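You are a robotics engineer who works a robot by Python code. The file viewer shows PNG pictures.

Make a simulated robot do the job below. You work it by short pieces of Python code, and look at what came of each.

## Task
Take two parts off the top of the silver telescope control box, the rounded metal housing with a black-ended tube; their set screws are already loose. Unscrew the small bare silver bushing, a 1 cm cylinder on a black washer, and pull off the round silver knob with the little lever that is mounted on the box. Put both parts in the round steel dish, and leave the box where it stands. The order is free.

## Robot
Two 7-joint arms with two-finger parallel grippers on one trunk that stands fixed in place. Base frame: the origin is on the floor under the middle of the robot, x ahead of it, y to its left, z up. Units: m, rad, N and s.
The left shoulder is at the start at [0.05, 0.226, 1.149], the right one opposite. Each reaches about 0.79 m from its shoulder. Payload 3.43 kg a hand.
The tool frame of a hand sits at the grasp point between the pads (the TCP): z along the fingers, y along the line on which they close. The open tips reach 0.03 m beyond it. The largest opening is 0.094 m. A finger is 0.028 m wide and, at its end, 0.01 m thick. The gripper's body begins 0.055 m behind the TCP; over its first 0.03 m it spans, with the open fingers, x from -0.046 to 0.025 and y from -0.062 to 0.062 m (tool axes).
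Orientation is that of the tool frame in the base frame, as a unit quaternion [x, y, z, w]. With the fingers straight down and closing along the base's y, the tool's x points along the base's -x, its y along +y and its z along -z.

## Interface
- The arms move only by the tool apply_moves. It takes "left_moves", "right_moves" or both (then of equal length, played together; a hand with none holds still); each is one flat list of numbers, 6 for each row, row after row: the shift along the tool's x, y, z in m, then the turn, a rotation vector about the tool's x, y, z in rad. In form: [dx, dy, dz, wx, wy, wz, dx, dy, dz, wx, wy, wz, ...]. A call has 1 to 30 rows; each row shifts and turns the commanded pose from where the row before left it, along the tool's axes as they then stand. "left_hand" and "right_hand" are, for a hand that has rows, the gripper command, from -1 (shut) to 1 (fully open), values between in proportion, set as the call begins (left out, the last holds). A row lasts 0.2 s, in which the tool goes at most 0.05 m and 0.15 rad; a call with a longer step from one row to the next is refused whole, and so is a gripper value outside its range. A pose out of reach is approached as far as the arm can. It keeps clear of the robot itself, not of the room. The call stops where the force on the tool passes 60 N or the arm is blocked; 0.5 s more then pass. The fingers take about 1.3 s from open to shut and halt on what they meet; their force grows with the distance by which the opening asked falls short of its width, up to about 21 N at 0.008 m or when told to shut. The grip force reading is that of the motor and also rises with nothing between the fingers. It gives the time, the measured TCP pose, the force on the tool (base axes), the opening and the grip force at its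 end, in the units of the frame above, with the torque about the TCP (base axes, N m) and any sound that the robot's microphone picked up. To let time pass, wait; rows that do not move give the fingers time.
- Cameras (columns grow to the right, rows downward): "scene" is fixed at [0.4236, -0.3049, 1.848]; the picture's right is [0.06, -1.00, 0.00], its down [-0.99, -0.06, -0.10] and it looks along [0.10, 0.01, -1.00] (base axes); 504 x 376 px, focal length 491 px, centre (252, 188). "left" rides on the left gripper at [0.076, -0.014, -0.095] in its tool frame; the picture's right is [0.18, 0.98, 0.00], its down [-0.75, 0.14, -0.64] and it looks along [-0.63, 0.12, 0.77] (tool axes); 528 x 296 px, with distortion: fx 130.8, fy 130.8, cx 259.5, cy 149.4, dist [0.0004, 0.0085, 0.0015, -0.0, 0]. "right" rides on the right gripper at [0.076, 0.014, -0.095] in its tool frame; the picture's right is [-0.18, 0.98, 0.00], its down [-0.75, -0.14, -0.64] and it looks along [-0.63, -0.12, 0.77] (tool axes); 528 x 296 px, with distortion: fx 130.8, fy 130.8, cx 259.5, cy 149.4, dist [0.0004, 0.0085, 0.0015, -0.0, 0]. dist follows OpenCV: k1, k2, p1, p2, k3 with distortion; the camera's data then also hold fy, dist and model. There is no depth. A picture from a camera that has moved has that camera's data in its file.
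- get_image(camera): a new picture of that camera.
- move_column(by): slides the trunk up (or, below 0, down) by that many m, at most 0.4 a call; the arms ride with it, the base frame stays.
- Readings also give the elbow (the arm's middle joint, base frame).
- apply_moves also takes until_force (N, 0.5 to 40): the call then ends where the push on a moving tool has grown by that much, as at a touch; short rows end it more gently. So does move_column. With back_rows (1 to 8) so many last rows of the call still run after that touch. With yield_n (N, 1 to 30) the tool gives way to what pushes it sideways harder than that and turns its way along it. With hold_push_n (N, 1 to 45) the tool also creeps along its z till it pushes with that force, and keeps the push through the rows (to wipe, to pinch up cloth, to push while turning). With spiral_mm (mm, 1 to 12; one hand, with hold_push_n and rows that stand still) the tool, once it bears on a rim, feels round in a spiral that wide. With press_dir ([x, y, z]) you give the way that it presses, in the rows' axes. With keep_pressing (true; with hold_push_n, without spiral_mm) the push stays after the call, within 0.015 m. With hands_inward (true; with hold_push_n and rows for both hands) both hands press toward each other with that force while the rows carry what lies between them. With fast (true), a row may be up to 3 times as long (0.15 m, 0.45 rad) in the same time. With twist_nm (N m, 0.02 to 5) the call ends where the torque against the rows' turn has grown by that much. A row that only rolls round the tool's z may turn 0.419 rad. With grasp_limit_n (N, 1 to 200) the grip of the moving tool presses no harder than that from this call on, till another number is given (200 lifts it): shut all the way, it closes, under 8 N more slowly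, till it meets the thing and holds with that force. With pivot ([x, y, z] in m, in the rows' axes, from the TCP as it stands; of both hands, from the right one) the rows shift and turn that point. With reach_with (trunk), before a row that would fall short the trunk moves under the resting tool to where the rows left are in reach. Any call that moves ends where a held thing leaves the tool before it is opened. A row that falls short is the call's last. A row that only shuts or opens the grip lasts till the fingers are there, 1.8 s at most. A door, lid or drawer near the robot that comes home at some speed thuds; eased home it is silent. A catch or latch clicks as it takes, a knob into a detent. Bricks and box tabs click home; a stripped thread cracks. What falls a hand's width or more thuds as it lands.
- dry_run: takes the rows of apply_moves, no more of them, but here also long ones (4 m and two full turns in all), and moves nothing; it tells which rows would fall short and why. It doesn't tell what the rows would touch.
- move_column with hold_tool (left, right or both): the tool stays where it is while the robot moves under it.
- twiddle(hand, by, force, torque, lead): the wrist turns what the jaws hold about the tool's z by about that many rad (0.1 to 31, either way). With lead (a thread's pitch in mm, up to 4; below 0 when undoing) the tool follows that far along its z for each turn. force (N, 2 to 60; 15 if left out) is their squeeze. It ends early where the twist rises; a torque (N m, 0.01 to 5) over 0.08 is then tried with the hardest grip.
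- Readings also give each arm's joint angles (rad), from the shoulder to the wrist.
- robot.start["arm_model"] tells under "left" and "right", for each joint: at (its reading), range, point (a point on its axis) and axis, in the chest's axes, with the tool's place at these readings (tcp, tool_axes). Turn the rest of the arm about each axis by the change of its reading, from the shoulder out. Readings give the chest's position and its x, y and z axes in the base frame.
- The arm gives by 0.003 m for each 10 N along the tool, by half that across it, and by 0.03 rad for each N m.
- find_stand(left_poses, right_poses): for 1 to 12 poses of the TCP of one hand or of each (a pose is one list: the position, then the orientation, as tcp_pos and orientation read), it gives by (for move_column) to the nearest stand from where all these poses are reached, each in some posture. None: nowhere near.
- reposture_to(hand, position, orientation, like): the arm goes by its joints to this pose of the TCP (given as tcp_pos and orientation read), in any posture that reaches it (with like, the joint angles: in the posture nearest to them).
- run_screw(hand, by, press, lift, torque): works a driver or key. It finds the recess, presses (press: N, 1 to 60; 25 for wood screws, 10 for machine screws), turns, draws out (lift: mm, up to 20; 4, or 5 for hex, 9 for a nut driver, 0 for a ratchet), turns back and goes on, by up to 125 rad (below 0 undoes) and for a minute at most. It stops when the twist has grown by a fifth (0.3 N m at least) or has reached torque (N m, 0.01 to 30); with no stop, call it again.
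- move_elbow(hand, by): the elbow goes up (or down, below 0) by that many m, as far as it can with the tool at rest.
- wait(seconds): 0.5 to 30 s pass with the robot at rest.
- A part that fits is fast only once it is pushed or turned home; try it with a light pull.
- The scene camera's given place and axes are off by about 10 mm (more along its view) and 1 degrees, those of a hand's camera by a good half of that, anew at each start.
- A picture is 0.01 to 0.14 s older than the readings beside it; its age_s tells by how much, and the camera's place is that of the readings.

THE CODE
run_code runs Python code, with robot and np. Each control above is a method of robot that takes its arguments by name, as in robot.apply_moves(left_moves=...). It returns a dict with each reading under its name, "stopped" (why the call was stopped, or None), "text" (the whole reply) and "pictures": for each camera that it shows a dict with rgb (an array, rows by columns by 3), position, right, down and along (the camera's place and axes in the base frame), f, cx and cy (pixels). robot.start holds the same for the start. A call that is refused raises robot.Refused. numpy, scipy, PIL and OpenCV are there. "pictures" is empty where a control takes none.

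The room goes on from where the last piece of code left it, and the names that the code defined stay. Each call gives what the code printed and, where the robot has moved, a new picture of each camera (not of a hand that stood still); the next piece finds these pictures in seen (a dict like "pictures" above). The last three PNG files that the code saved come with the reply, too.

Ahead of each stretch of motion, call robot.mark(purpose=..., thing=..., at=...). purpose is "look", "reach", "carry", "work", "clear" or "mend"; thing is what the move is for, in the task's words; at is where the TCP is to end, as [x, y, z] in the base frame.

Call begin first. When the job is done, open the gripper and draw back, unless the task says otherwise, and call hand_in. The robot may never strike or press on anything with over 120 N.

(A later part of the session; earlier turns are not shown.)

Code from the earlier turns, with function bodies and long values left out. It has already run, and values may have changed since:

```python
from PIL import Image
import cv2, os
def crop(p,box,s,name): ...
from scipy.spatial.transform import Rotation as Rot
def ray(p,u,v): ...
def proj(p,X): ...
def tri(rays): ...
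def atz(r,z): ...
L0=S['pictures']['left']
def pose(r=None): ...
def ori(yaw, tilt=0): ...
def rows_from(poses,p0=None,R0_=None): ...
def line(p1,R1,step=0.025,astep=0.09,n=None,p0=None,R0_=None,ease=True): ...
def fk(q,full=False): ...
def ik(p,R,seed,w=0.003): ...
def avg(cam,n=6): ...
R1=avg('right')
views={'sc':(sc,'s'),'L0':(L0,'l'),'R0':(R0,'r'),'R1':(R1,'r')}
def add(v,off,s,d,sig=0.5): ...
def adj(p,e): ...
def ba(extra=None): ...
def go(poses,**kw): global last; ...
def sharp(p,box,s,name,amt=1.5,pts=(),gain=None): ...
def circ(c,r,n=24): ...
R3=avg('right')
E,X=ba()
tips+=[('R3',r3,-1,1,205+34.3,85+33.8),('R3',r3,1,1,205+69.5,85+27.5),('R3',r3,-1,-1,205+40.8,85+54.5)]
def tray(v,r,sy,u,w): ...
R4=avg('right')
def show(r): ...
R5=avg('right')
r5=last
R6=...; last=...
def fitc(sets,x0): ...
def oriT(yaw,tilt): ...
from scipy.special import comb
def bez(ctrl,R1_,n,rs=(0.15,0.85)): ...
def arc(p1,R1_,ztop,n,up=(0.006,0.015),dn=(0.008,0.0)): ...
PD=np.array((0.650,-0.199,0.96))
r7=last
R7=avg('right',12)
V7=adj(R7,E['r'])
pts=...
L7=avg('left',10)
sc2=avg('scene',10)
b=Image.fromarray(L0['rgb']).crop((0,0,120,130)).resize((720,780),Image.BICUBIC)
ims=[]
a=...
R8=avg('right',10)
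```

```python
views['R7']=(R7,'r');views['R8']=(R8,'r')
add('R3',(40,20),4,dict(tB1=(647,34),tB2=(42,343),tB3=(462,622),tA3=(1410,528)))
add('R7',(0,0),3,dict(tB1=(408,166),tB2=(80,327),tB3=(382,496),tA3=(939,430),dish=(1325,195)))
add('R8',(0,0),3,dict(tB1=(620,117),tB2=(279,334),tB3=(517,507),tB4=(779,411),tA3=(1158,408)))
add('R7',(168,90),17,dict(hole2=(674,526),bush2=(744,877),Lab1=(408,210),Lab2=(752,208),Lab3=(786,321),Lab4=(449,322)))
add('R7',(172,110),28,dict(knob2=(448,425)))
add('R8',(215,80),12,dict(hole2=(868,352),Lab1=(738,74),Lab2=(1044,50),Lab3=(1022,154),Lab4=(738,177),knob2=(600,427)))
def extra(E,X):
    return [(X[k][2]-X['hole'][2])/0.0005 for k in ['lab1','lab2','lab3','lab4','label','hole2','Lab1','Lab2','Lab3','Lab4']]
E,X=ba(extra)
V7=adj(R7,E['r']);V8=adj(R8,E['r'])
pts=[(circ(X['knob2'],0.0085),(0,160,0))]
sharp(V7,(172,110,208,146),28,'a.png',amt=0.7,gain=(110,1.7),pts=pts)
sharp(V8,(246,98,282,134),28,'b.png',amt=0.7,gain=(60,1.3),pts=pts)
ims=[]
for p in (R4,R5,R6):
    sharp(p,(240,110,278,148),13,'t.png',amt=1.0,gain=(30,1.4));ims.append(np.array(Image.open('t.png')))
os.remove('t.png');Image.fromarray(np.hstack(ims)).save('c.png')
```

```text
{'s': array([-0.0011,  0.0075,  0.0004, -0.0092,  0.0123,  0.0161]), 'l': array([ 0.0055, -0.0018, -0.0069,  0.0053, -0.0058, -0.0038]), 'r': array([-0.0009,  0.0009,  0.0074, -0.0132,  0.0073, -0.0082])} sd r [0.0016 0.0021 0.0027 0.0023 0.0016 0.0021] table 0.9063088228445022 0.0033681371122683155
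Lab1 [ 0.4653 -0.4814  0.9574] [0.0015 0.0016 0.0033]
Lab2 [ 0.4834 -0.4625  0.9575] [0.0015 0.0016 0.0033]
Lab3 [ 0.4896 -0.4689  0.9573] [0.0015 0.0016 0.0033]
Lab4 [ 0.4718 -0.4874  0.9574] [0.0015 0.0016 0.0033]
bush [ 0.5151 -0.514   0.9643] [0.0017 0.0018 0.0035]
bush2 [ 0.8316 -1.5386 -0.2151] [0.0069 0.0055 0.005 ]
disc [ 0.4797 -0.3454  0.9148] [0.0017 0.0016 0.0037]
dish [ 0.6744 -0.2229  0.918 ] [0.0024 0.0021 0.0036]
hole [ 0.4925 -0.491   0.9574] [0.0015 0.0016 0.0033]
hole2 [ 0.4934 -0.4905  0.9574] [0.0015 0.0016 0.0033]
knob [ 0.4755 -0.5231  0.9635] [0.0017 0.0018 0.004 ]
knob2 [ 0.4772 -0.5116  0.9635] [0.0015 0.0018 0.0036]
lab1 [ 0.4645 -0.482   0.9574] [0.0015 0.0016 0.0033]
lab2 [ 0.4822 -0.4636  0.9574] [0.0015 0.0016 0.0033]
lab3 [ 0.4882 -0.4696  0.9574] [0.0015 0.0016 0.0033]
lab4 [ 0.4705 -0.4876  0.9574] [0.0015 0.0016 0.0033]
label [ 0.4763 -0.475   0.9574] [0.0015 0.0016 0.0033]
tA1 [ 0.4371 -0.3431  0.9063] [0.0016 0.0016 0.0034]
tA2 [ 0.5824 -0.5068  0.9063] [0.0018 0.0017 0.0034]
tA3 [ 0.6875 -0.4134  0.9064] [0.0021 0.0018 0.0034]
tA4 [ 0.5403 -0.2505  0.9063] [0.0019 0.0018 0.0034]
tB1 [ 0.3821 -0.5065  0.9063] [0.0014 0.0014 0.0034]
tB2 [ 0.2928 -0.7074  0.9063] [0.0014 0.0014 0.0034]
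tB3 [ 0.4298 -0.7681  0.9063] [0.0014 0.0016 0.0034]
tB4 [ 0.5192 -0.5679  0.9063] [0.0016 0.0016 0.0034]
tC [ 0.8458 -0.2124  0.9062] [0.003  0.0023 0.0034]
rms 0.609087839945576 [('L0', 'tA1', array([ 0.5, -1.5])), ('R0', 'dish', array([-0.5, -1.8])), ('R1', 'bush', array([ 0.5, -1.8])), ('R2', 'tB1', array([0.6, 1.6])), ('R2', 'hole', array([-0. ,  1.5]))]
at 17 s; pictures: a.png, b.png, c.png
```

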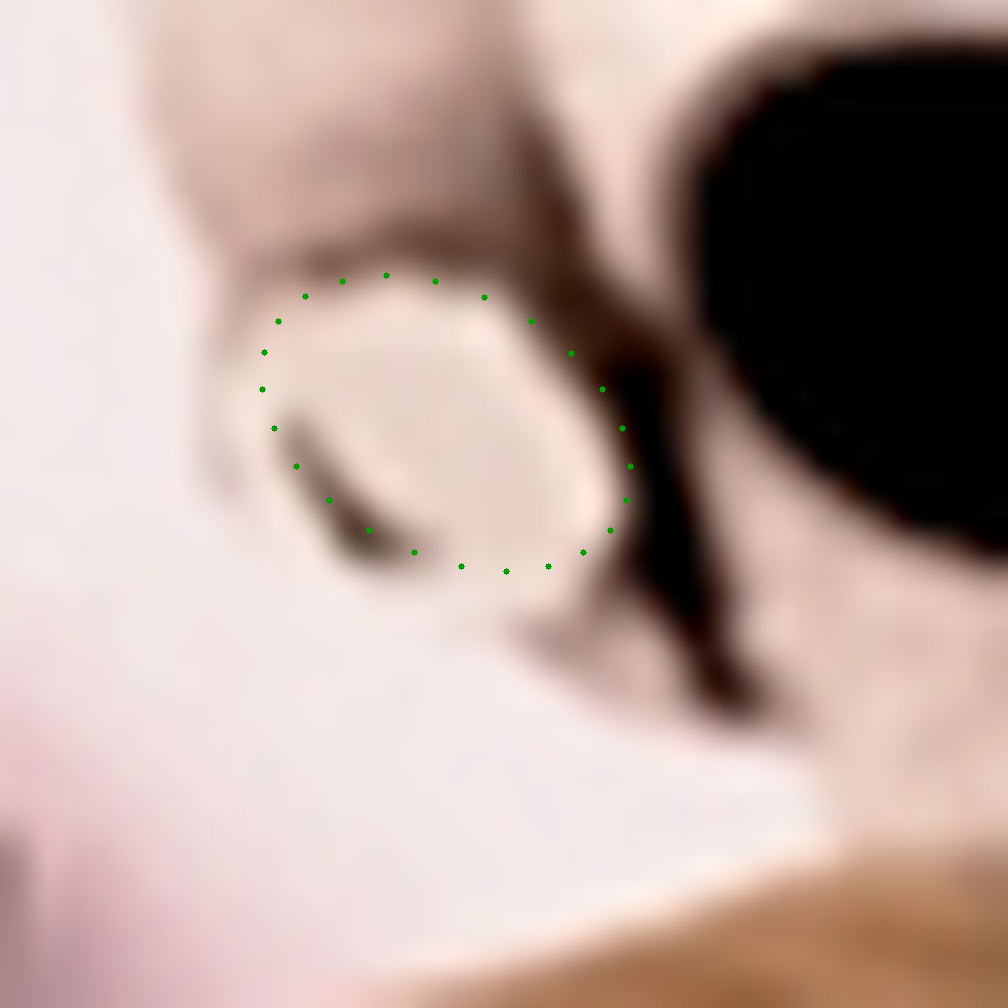

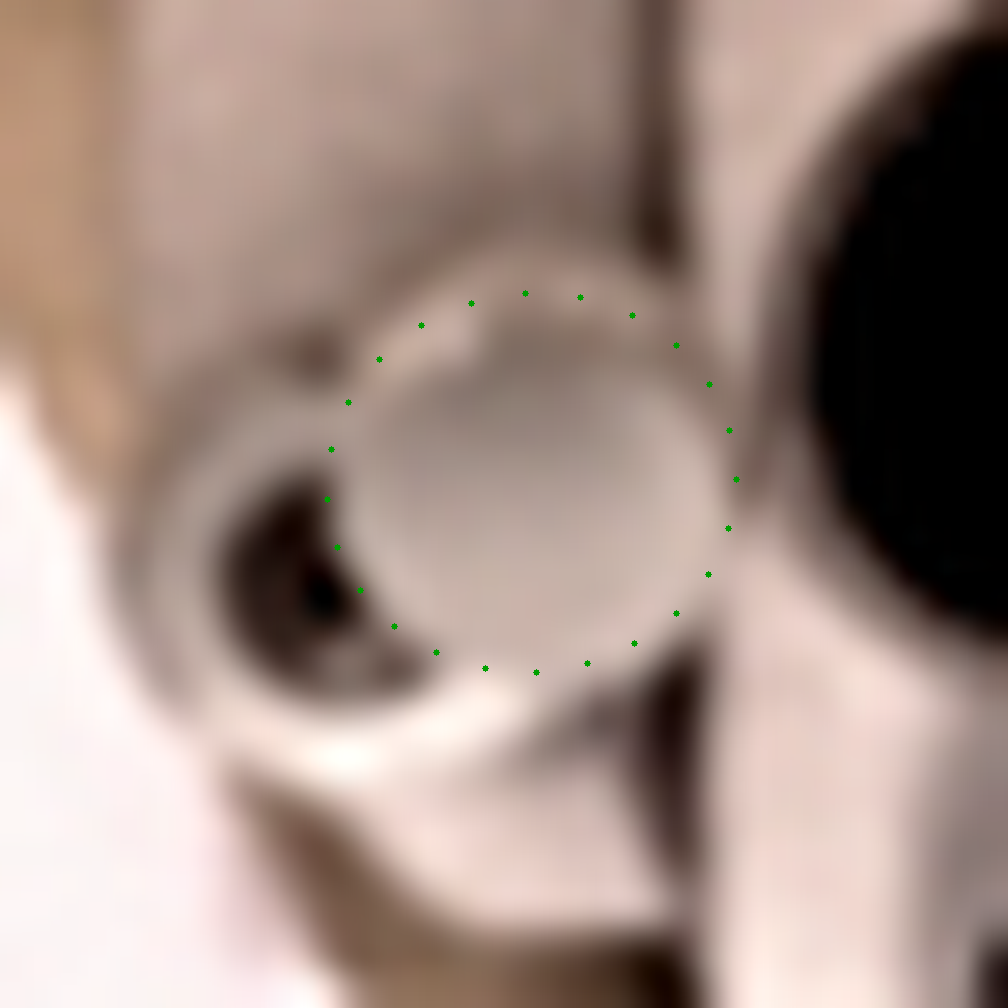

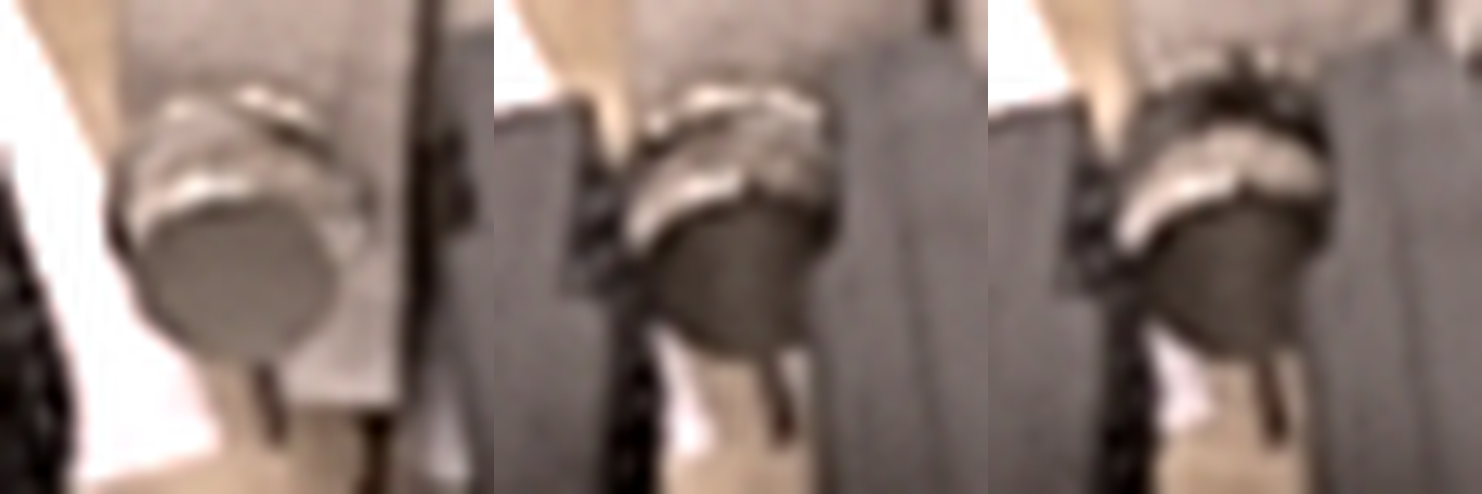

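```python
lv,e=tri([ray(V7,172+735/28,110+705/28),ray(V8,246+685/28,98+860/28)]);print('lever?',lv,lv-X['knob2'],e)
def intool(p,r,u,w,z):
    P,R=pose(r);o,d=ray(adj(p,E['r']),u,w);o=R.inv().apply(o-P);d=R.inv().apply(d);return o+d*(z-o[2])/d[2]
for v,r,sy,sx,u,w in tips: print(v,sy,sx,intool(views[v][0],r,u,w,0.0238),r['right_grip_width']/2)
print('held knob',intool(R5,r5,258.8,131.5,0.9825-0.9635))
P,R=pose(r5);print(R.inv().apply(X['knob']-P))
print('closed seam',intool(R7,r7,170+607/7,60+392/7,0.0238),intool(R7,r7,170+533/7,60+425/7,0.02),intool(R7,r7,170+685/7,60+405/7,0.02))
sharp(R7,(232,105,288,165),16,'a.png',amt=1.0,gain=(30,1.8))
sharp(R3,(215,110,265,190),12,'b.png',amt=1.0,gain=(10,2.0))
sharp(R1,(295,98,385,185),12,'c.png',amt=1.0,gain=(10,2.0))
```

```text
lever? [ 0.4965 -0.5215  0.959 ] [ 0.0193 -0.0099 -0.0045] [0.00035142355853852843, 0.00035142355853846403]
R1 -1 1 [ 0.0176 -0.0454  0.0238] 0.047
R1 1 1 [0.0179 0.0497 0.0238] 0.047
R1 -1 -1 [-0.0086 -0.0454  0.0238] 0.047
R2 -1 1 [ 0.0172 -0.0219  0.0238] 0.0224
R2 1 1 [0.0181 0.0235 0.0238] 0.0224
R2 -1 -1 [-0.0079 -0.0214  0.0238] 0.0224
R3 -1 1 [ 0.0155 -0.0152  0.0238] 0.016
R3 1 1 [0.016  0.018  0.0238] 0.016
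R3 -1 -1 [-0.0091 -0.015   0.0238] 0.016
held knob [0.0026 0.0015 0.019 ]
[0.0034 0.0003 0.019 ]
closed seam [0.0168 0.0013 0.0238] [ 0.0157 -0.009   0.02  ] [0.0151 0.0115 0.02  ]
at 17 s; pictures: a.png, b.png, c.png
```

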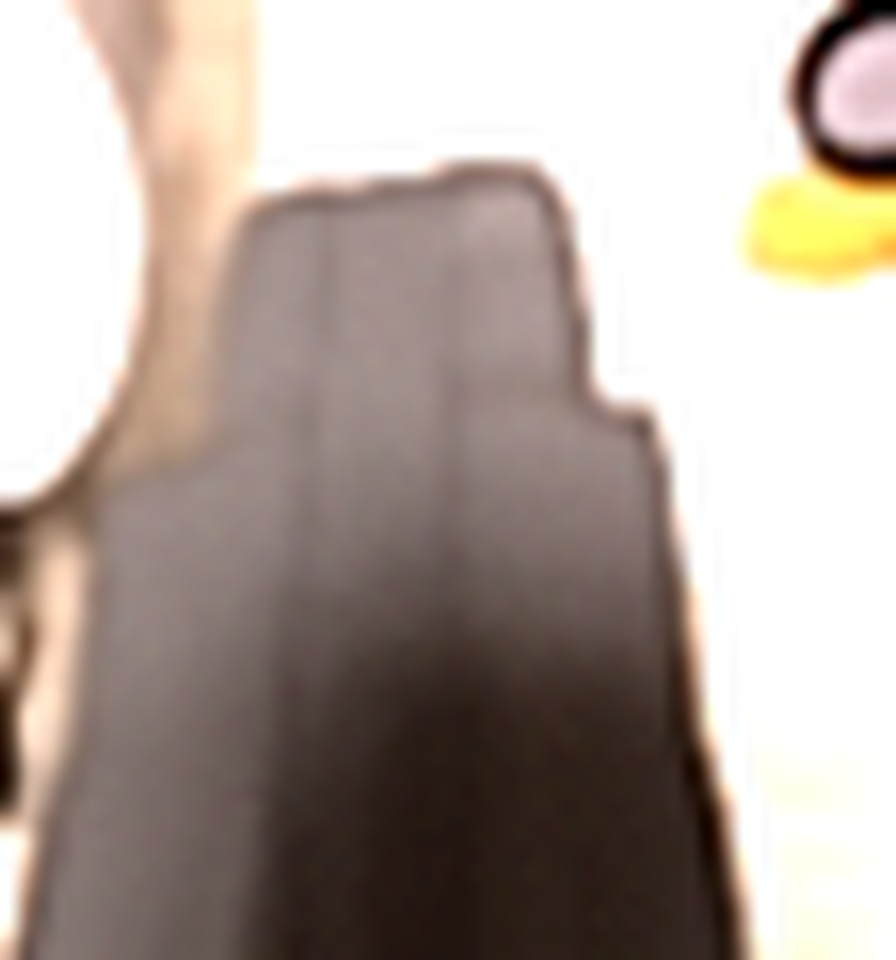

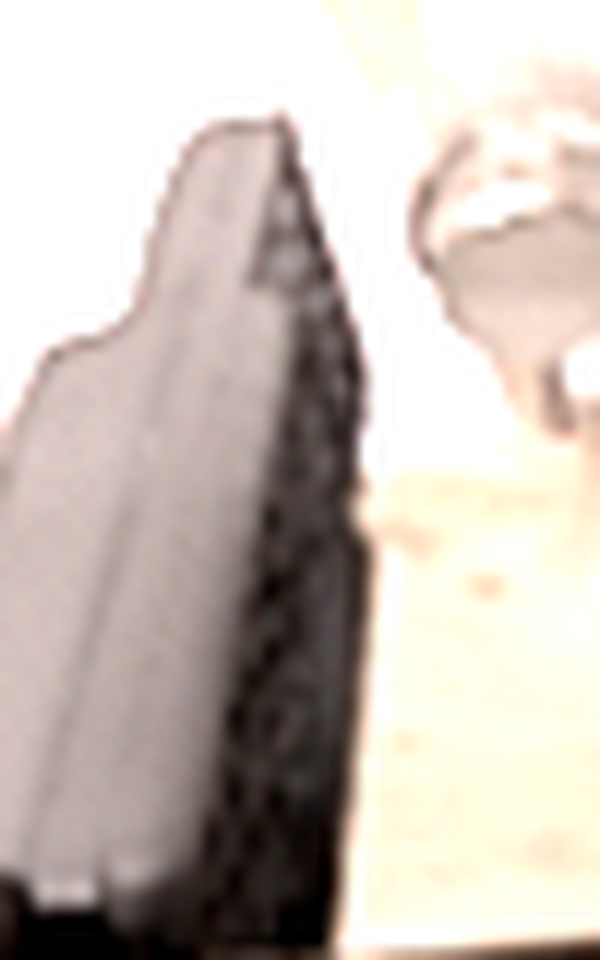

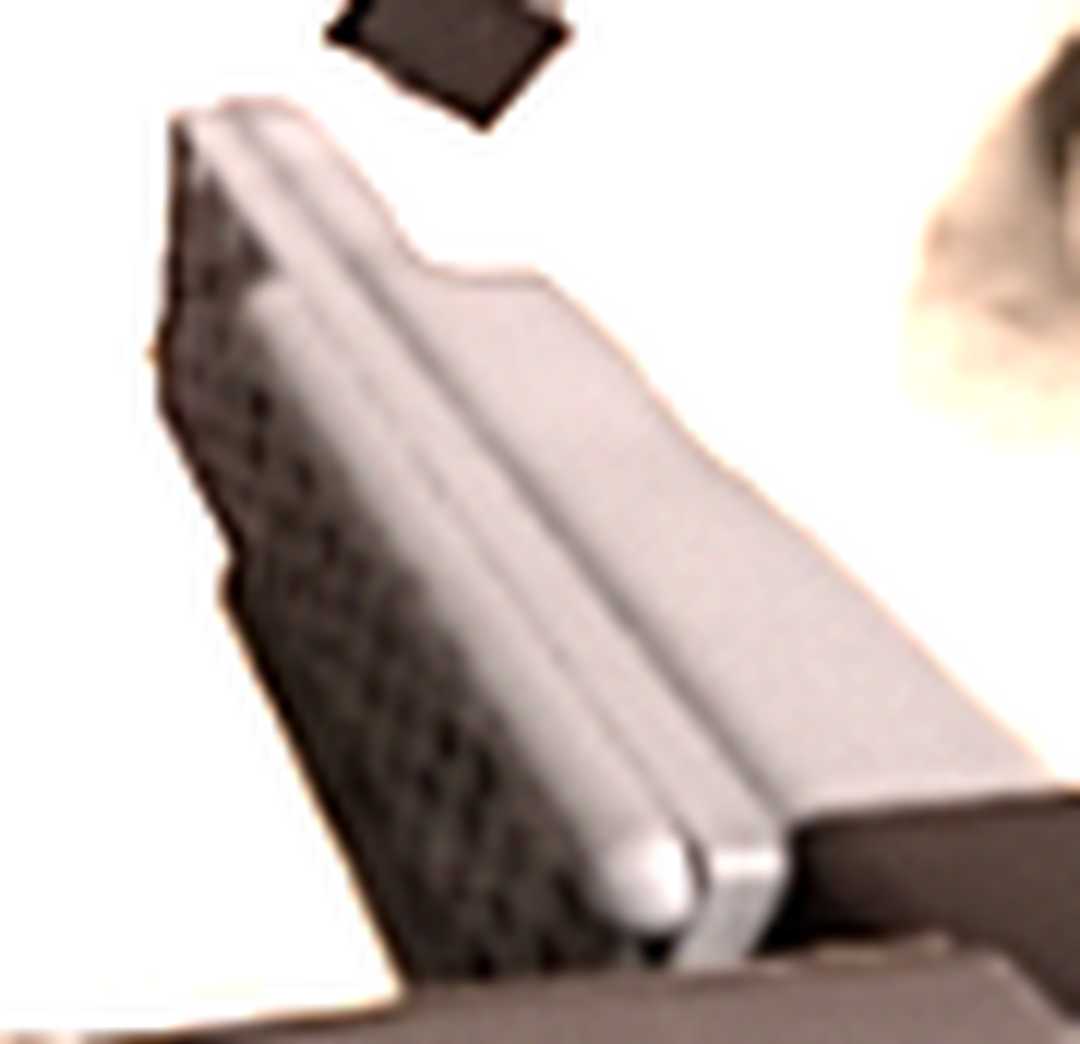

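```python
CMD=[np.array((0.474,-0.519,1.012)),ori(-38)]
def goc(poses,**kw):
    global last,CMD
    last=robot.apply_moves(right_moves=rows_from(poses,CMD[0],CMD[1]),**kw);show(last)
    CMD=[np.array(poses[-1][0],float),poses[-1][1]]
    if last['stopped'] or 'touch' in last['text']: CMD=list(pose())
    return last
RK=ori(-36);T=X['knob2']-RK.apply([0.004,0.0012,0]);print(T)
robot.mark(purpose="mend",thing="round silver knob, grip it again deeper",at=[float(T[0]),float(T[1]),0.981])
ps=line((T[0],T[1],0.992),RK,n=5,ease=False,p0=CMD[0],R0_=CMD[1])
ps+=[((T[0],T[1],z),RK) for z in (0.988,0.985,0.983,0.982,0.9812,0.9804,0.9796,0.9788,0.978,0.977,0.976)]
goc(ps,right_hand=-0.40,until_force=3)
R9=avg('right',8);r9=last
sharp(R9,(215,80,315,165),12,'a.png',amt=1.0)
```

```text
[ 0.4797 -0.5149  0.9635]
t: 20.1
right_tcp_pos: [0.478, -0.5152, 0.9819]
right_orientation: [0.312, 0.95, 0.0, -0.002]
right_wrist_force: [-0.9, 0.6, -0.4]
right_torque: [-0.02, -0.01, 0.02]
right_grip_width: 0.0279
right_grasp_force: 0.0
right_joint angles: [1.599, 1.176, -1.534, 1.189, -1.585, 1.635, -2.496]
right_elbow: [0.1877, -0.497, 1.1568]
right joints allow a turn about the tool's z of: [5.411, -0.349]
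stopped in row 14 (right hand): the force on the tool changed by as much as was asked; the commanded pose now lies on the row's line, as far along as the tool got
at 20 s; pictures: scene, right, a.png
```

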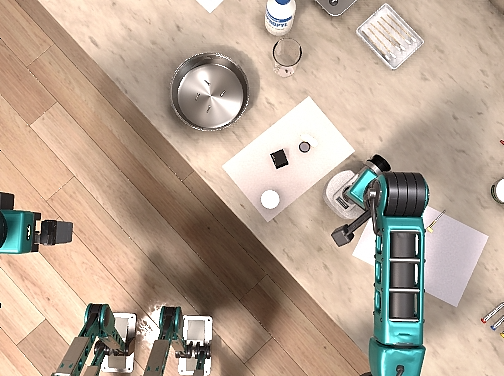

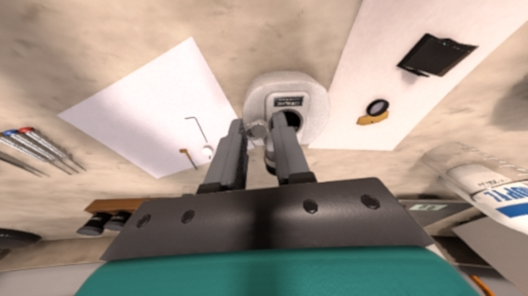

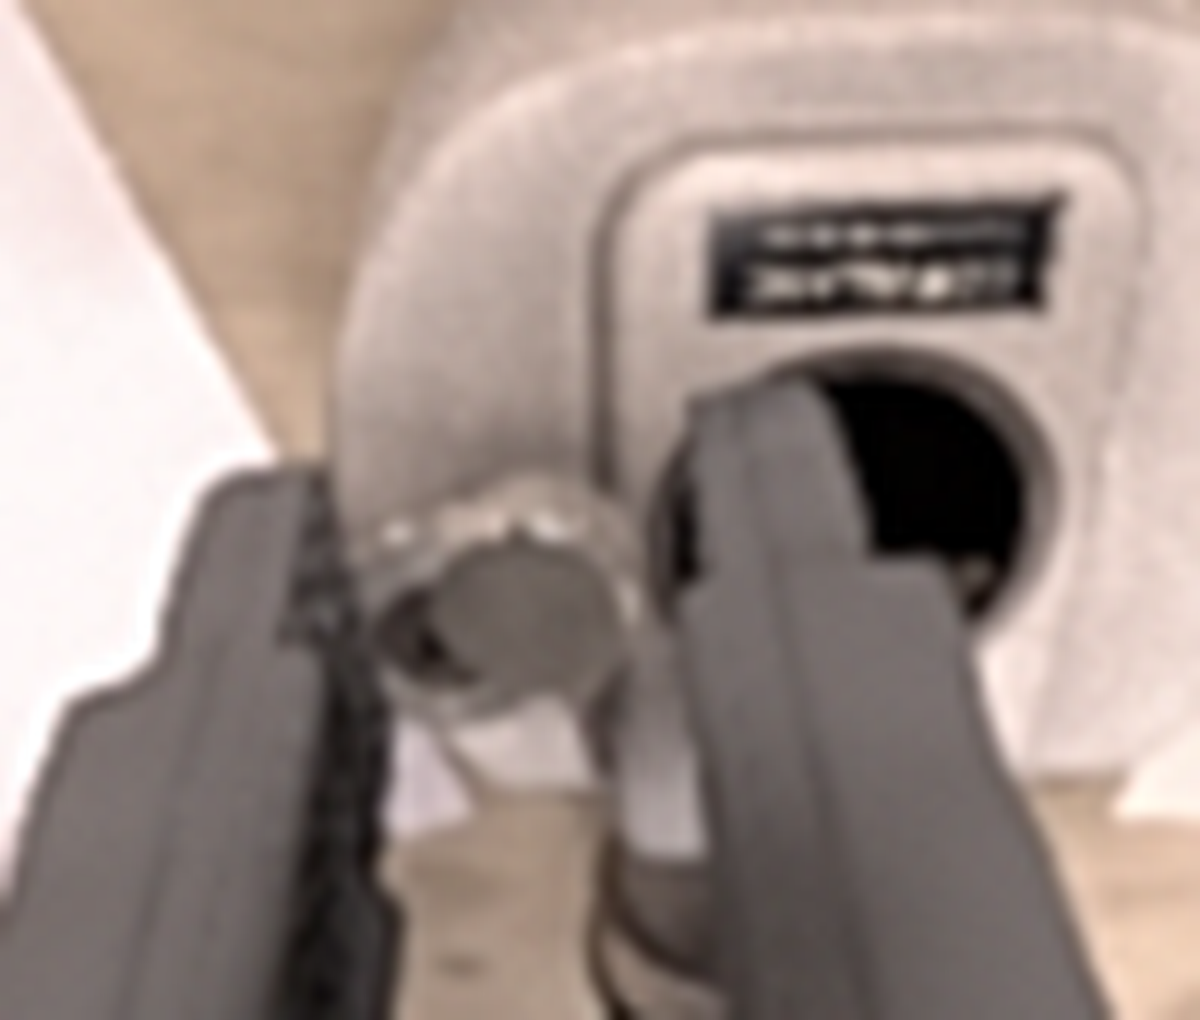

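```python
robot.mark(purpose="mend",thing="round silver knob, grip it again deeper",at=[float(T[0]),float(T[1]),0.9805])
last=robot.apply_moves(right_moves=[0,0,0.002,0,0,0]+[0]*18,right_hand=-1,grasp_limit_n=8);show(last)
R10=avg('right',8);r10=last
sharp(R10,(215,80,315,165),12,'a.png',amt=1.0)
```

```text
t: 21.2
right_tcp_pos: [0.4779, -0.5156, 0.9818]
right_orientation: [0.309, 0.951, 0.0, 0.0]
right_wrist_force: [-0.2, -0.2, 2.9]
right_mean force: [-0.42, -0.61, 4.25]
right_torque: [-0.02, -0.05, -0.03]
right_grip_width: 0.0167
right_grasp_force: 7.0
right_joint angles: [1.597, 1.176, -1.532, 1.185, -1.585, 1.634, -2.503]
right_elbow: [0.1877, -0.497, 1.1568]
right joints allow a turn about the tool's z of: [5.411, -0.349]
at 21 s; pictures: scene, right, a.png
```

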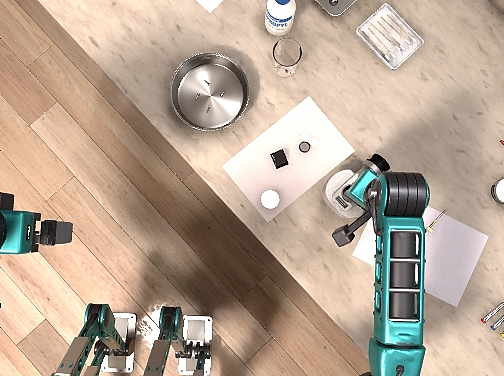

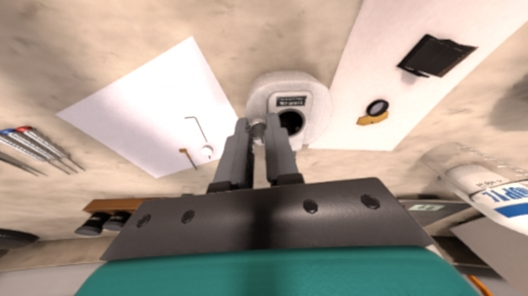

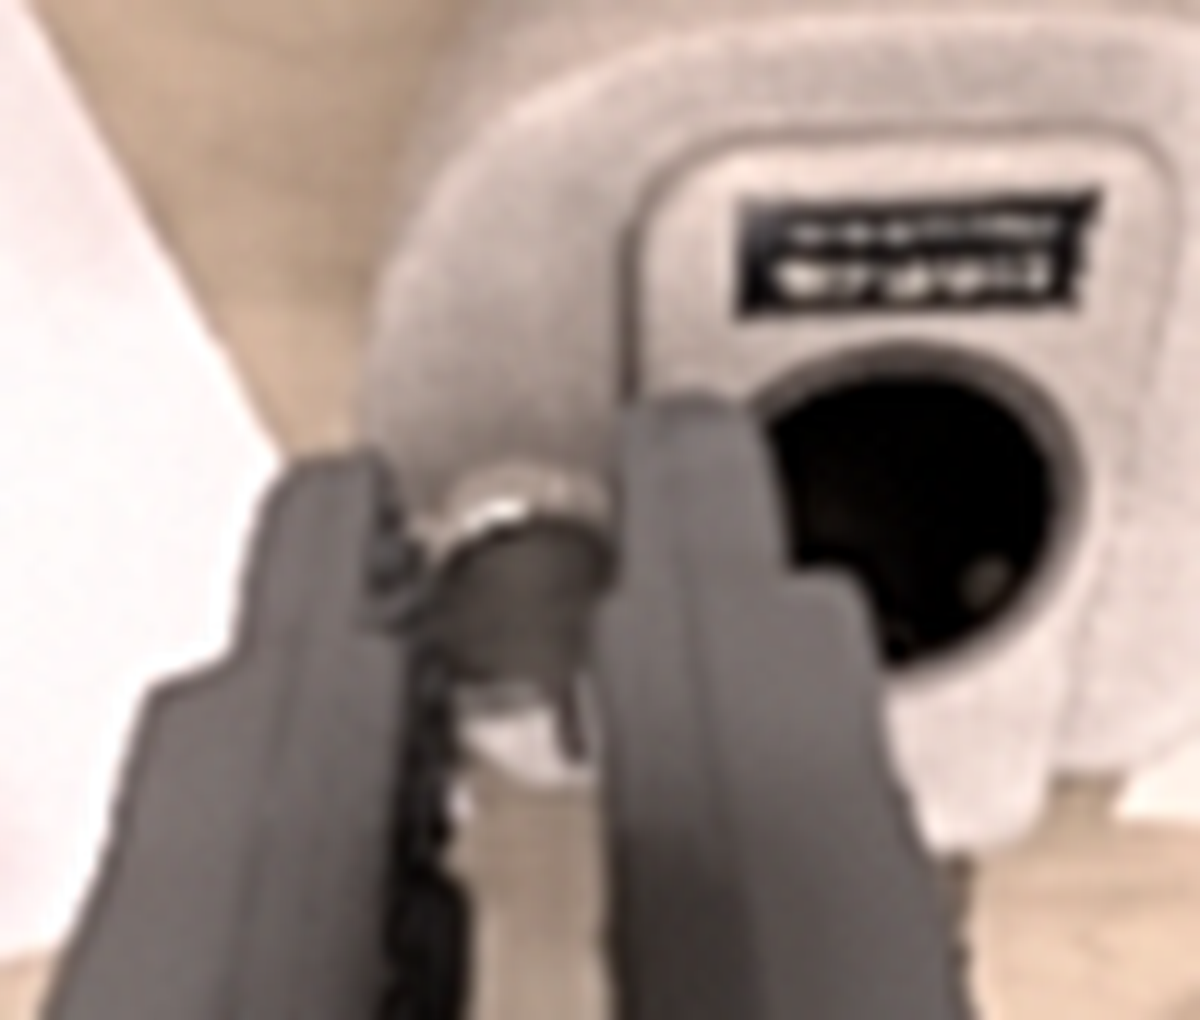

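```python
robot.mark(purpose="mend",thing="round silver knob, lift it clear of the box",at=[float(T[0]),float(T[1]),0.992])
last=robot.apply_moves(right_moves=[0,0,-0.003,0,0,0]*4);show(last)
R11=avg('right',8);r11=last
def strip(ps,name='c.png',box=(240,110,278,148),s=13):
    ims=[]
    for p in ps:
        sharp(p,box,s,'t.png',amt=1.0,gain=(30,1.4));ims.append(np.array(Image.open('t.png')))
    os.remove('t.png');Image.fromarray(np.hstack(ims)).save(name)
strip([R6,R10,R11])
```

```text
t: 22.3
right_tcp_pos: [0.4792, -0.5137, 0.9921]
right_orientation: [0.309, 0.951, 0.0, 0.001]
right_wrist_force: [-0.1, 0.0, -0.3]
right_torque: [-0.02, -0.03, 0.02]
right_grip_width: 0.0164
right_grasp_force: 8.0
right_joint angles: [1.614, 1.175, -1.524, 1.185, -1.588, 1.656, -2.501]
right_elbow: [0.1872, -0.4991, 1.1553]
right joints allow a turn about the tool's z of: [5.411, -0.349]
at 22 s; pictures: scene, right, c.png
```

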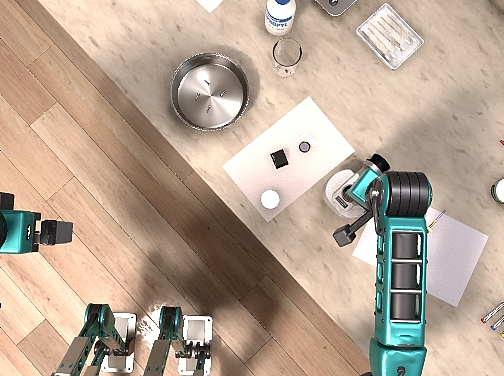

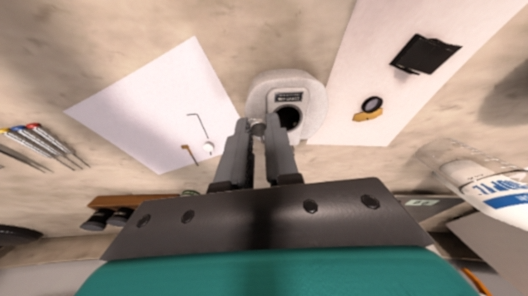

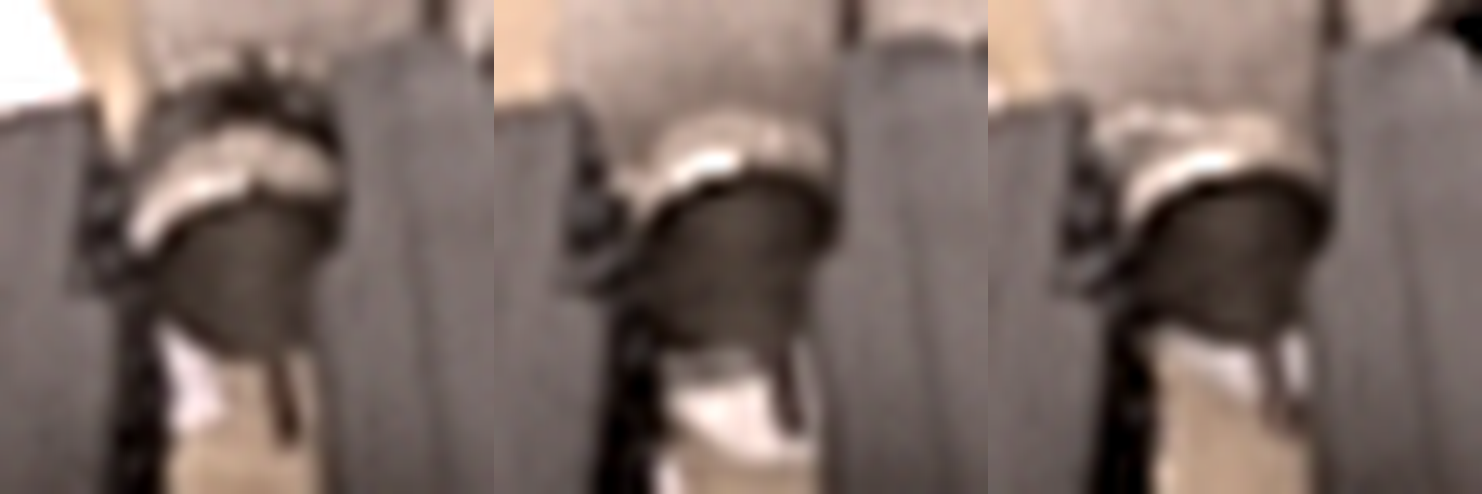

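```python
last=robot.wait(seconds=1.0);show(last)
R12=avg('right',8);r12=last
strip([R10,R11,R12])
for n,p in [('R5',R5),('R6',R6),('R10',R10),('R11',R11),('R12',R12)]:
    print(n,p['rgb'][117:140,257:260].mean((1,2)).round().astype(int))
```

```text
t: 23.3
right_tcp_pos: [0.4792, -0.5136, 0.9919]
right_orientation: [0.309, 0.951, 0.0, 0.0]
right_wrist_force: [0.4, 0.6, 0.2]
right_mean force: [-0.2, 0.0, 0.16]
right_torque: [0.0, 0.01, -0.01]
right_grip_width: 0.0164
right_grasp_force: 7.5
right_joint angles: [1.613, 1.173, -1.524, 1.183, -1.588, 1.656, -2.501]
right_elbow: [0.1872, -0.4991, 1.1553]
R5 [159 132 121 124 129 132 139 127  93  79  83  83  83  83  83  82  81  80
  80  81  95 123 133]
R6 [ 61  65  95 136 154 154 153 131  93  80  83  84  83  83  83  82  80  80
  80  81  95 124 136]
R10 [123 136 151 155 163 158 104  71  75  79  80  78  76  75  75  75  77  79
  81  90 108 119 148]
R11 [132 141 160 165 174 172 110  66  70  75  76  74  71  70  69  70  72  73
  77 108 152 159 151]
R12 [136 146 163 167 177 174 111  66  71  76  76  75  72  71  71  71  72  74
  77 109 154 163 154]
at 23 s; pictures: scene, c.png
```

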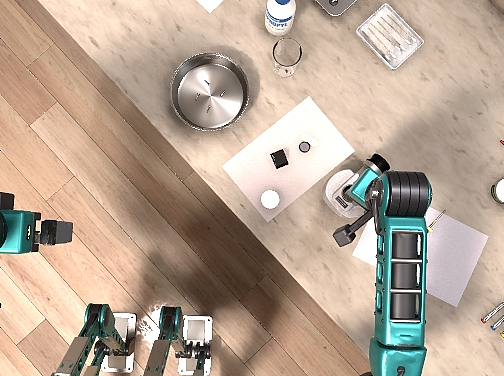

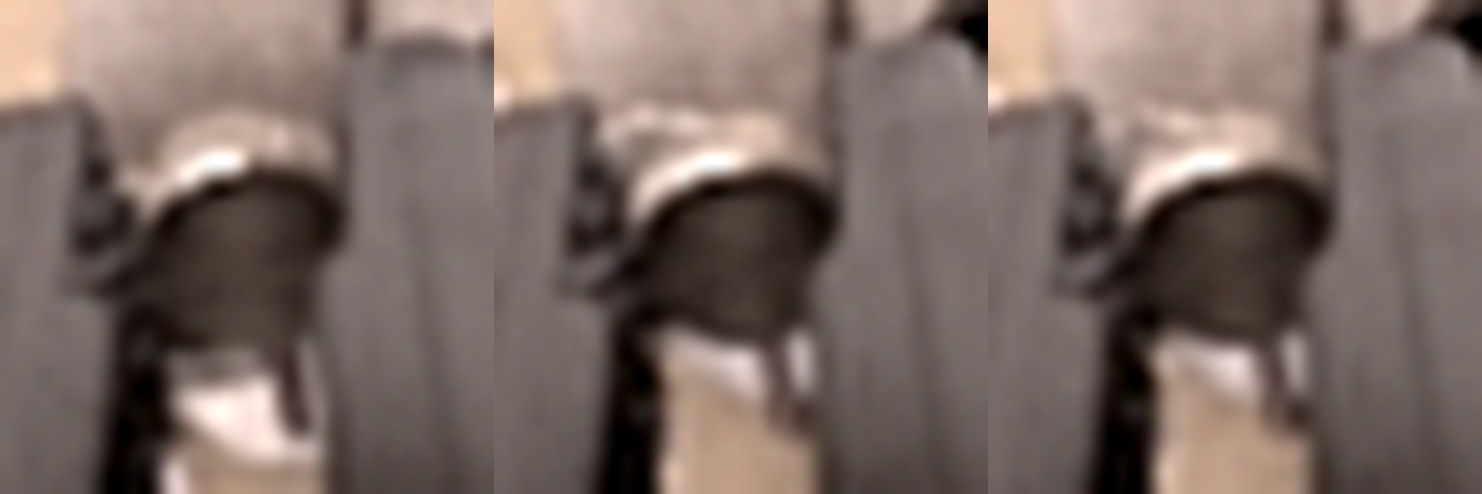

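```python
def bpath(ctrl,R0_,R1_,n,rs=(0.2,0.95)):
    C=np.array(ctrl,float);m=len(C)-1;s=np.linspace(0,1,400)[:,None]
    P=sum(comb(m,i)*s**i*(1-s)**(m-i)*C[i] for i in range(m+1))
    L=np.r_[0,np.cumsum(np.linalg.norm(np.diff(P,axis=0),axis=1))];L/=L[-1]
    rv=(R0_.inv()*R1_).as_rotvec();out=[]
    for t in np.arange(1,n+1)/n:
        u=t*t*(3-2*t);a=np.clip((u-rs[0])/(rs[1]-rs[0]),0,1)
        out.append((np.array([np.interp(u,L,P[:,k]) for k in range(3)]),R0_*Rot.from_rotvec(rv*a)))
    return out
CMD=[np.array((T[0],T[1],0.9919)),RK]
RD=oriT(-36,6)
ps=bpath([CMD[0],(0.474,-0.512,1.015),(0.43,-0.44,1.01),(0.65,-0.2,1.03),(0.65,-0.199,1.02),PD],RK,RD,19)
for a,b in ps: print(a,round(np.linalg.norm(a[:2]+[-0.0025,0.0034]-[0.495,-0.4885]),3),round(np.linalg.norm(a[:2]-[0.674,-0.225]),3))
```

```text
[ 0.4787 -0.514   0.9948] 0.029 0.349
[ 0.476  -0.5073  1.0004] 0.026 0.345
[ 0.4752 -0.4935  1.0048] 0.022 0.334
[ 0.4782 -0.4748  1.0079] 0.026 0.317
[ 0.4849 -0.4528  1.0104] 0.041 0.296
[ 0.4948 -0.4285  1.0124] 0.063 0.271
[ 0.5073 -0.4026  1.014 ] 0.09 0.244
[ 0.5221 -0.3759  1.0153] 0.119 0.214
[ 0.5385 -0.3489  1.0162] 0.149 0.184
[ 0.556  -0.3221  1.0166] 0.18 0.153
[ 0.574  -0.2961  1.0163] 0.21 0.123
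[ 0.592  -0.2714  1.0152] 0.24 0.094
[ 0.6094 -0.2486  1.0128] 0.268 0.069
[ 0.6255 -0.2283  1.0084] 0.293 0.049
[ 0.6393 -0.2116  1.0004] 0.314 0.037
[ 0.6477 -0.2016  0.9867] 0.327 0.035
[ 0.6498 -0.1992  0.9725] 0.33 0.035
[ 0.65   -0.199   0.9633] 0.33 0.035
[ 0.65  -0.199  0.96 ] 0.33 0.035
at 23 s; pictures: none, as the robot has not moved
```

```python
robot.mark(purpose="carry",thing="round silver knob to the round steel dish",at=[0.650,-0.199,0.946])
goc(ps)
R13=avg('right',8);r13=last
crop(R13,(170,50,350,190),7,'a.png')
sc3=avg('scene',10)
crop(sc3,(310,140,410,240),10,'b.png')
```

```text
t: 27.4
right_tcp_pos: [0.6491, -0.1997, 0.958]
right_orientation: [0.307, 0.95, 0.013, 0.047]
right_wrist_force: [0.3, 0.9, -0.6]
right_torque: [0.02, 0.02, -0.03]
right_grip_width: 0.0164
right_grasp_force: 8.4
right_joint angles: [1.559, 0.262, -1.539, 0.627, -1.641, 1.485, -2.15]
right_elbow: [0.3478, -0.2843, 1.1477]
right joints allow a turn about the tool's z of: [5.061, -0.873]
at 27 s; pictures: scene, right, a.png, b.png
```

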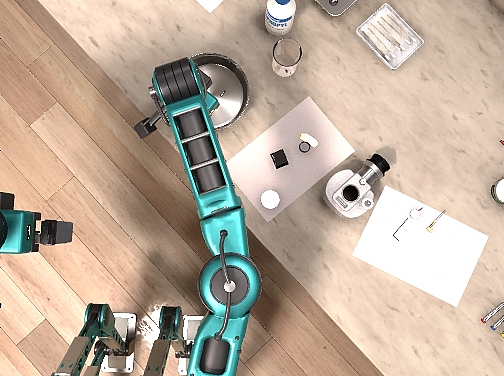

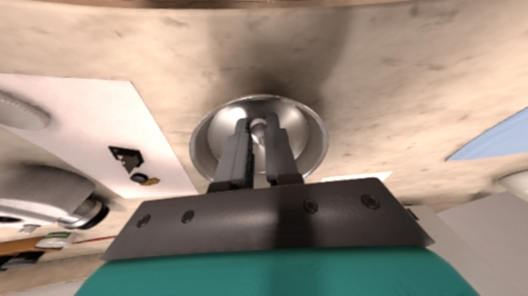

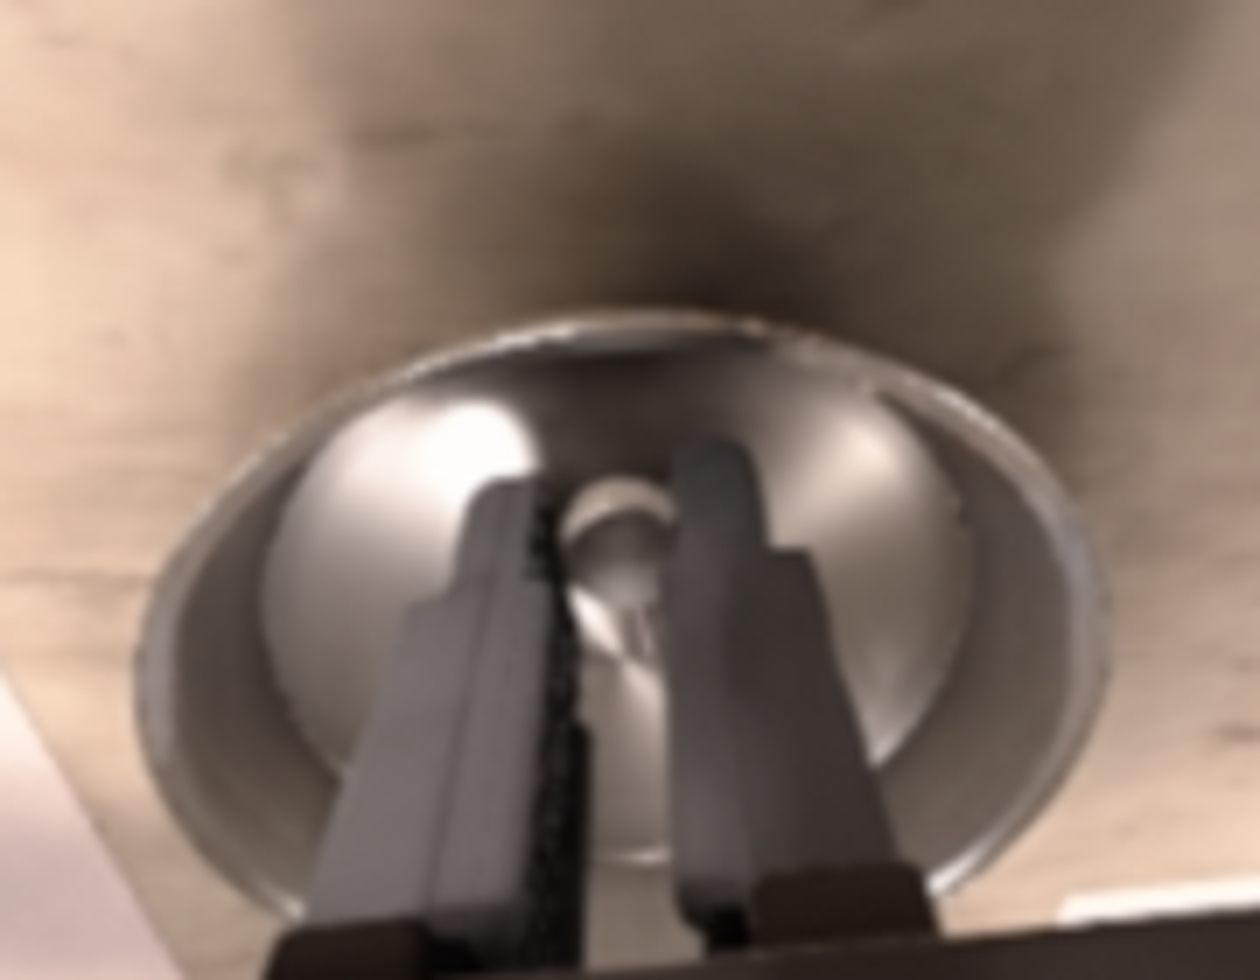

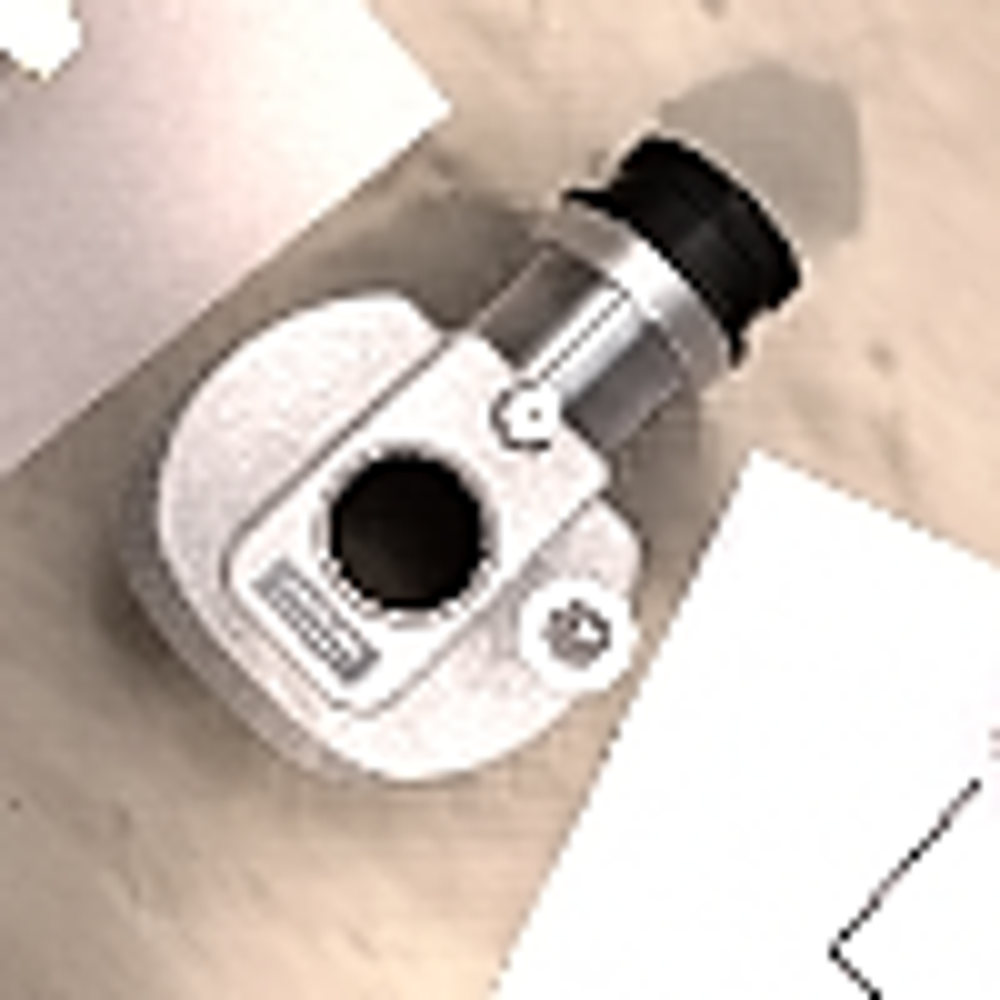

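```python
robot.mark(purpose="carry",thing="round silver knob onto the dish floor",at=[0.650,-0.199,0.946])
ps=[((0.65,-0.199,z),RD) for z in (0.956,0.953,0.951,0.9495,0.948,0.9465,0.945,0.9435,0.942)]
goc(ps,until_force=2)
CMD=[np.array((0.65,-0.199,last['right_tcp_pos'][2])),RD]
R14=avg('right',6);r14=last
crop(R14,(170,50,350,190),7,'a.png')
if last['stopped'] or 'stopped in' in last['text']:
    robot.mark(purpose="clear",thing="round silver knob in the dish",at=[0.650,-0.199,float(last['right_tcp_pos'][2])])
    last=robot.apply_moves(right_moves=[0]*6,right_hand=-0.42,grasp_limit_n=200);show(last)
    R15=avg('right',6)
    crop(R15,(170,50,350,190),7,'b.png')
```

```text
t: 29.2
right_tcp_pos: [0.6507, -0.2002, 0.9482]
right_orientation: [0.307, 0.95, 0.013, 0.047]
right_wrist_force: [-0.3, 0.2, 0.0]
right_torque: [0.01, -0.01, -0.03]
right_grip_width: 0.0167
right_grasp_force: 8.0
right_joint angles: [1.541, 0.258, -1.541, 0.621, -1.644, 1.466, -2.152]
right_elbow: [0.3498, -0.286, 1.1397]
right joints allow a turn about the tool's z of: [5.061, -0.873]
stopped in row 7 (right hand): the force on the tool changed by as much as was asked; the commanded pose now lies on the row's line, as far along as the tool got
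t: 29.9
right_tcp_pos: [0.6507, -0.2001, 0.9482]
right_orientation: [0.309, 0.95, 0.013, 0.049]
right_wrist_force: [-0.3, 0.9, 0.4]
right_mean force: [0.2, 0.13, 0.28]
right_torque: [-0.02, -0.01, -0.01]
right_grip_width: 0.0275
right_grasp_force: 0.1
right_joint angles: [1.541, 0.258, -1.541, 0.621, -1.644, 1.466, -2.147]
right_elbow: [0.3498, -0.286, 1.1397]
right joints allow a turn about the tool's z of: [5.061, -0.873]
at 30 s; pictures: scene, right, a.png, b.png
```

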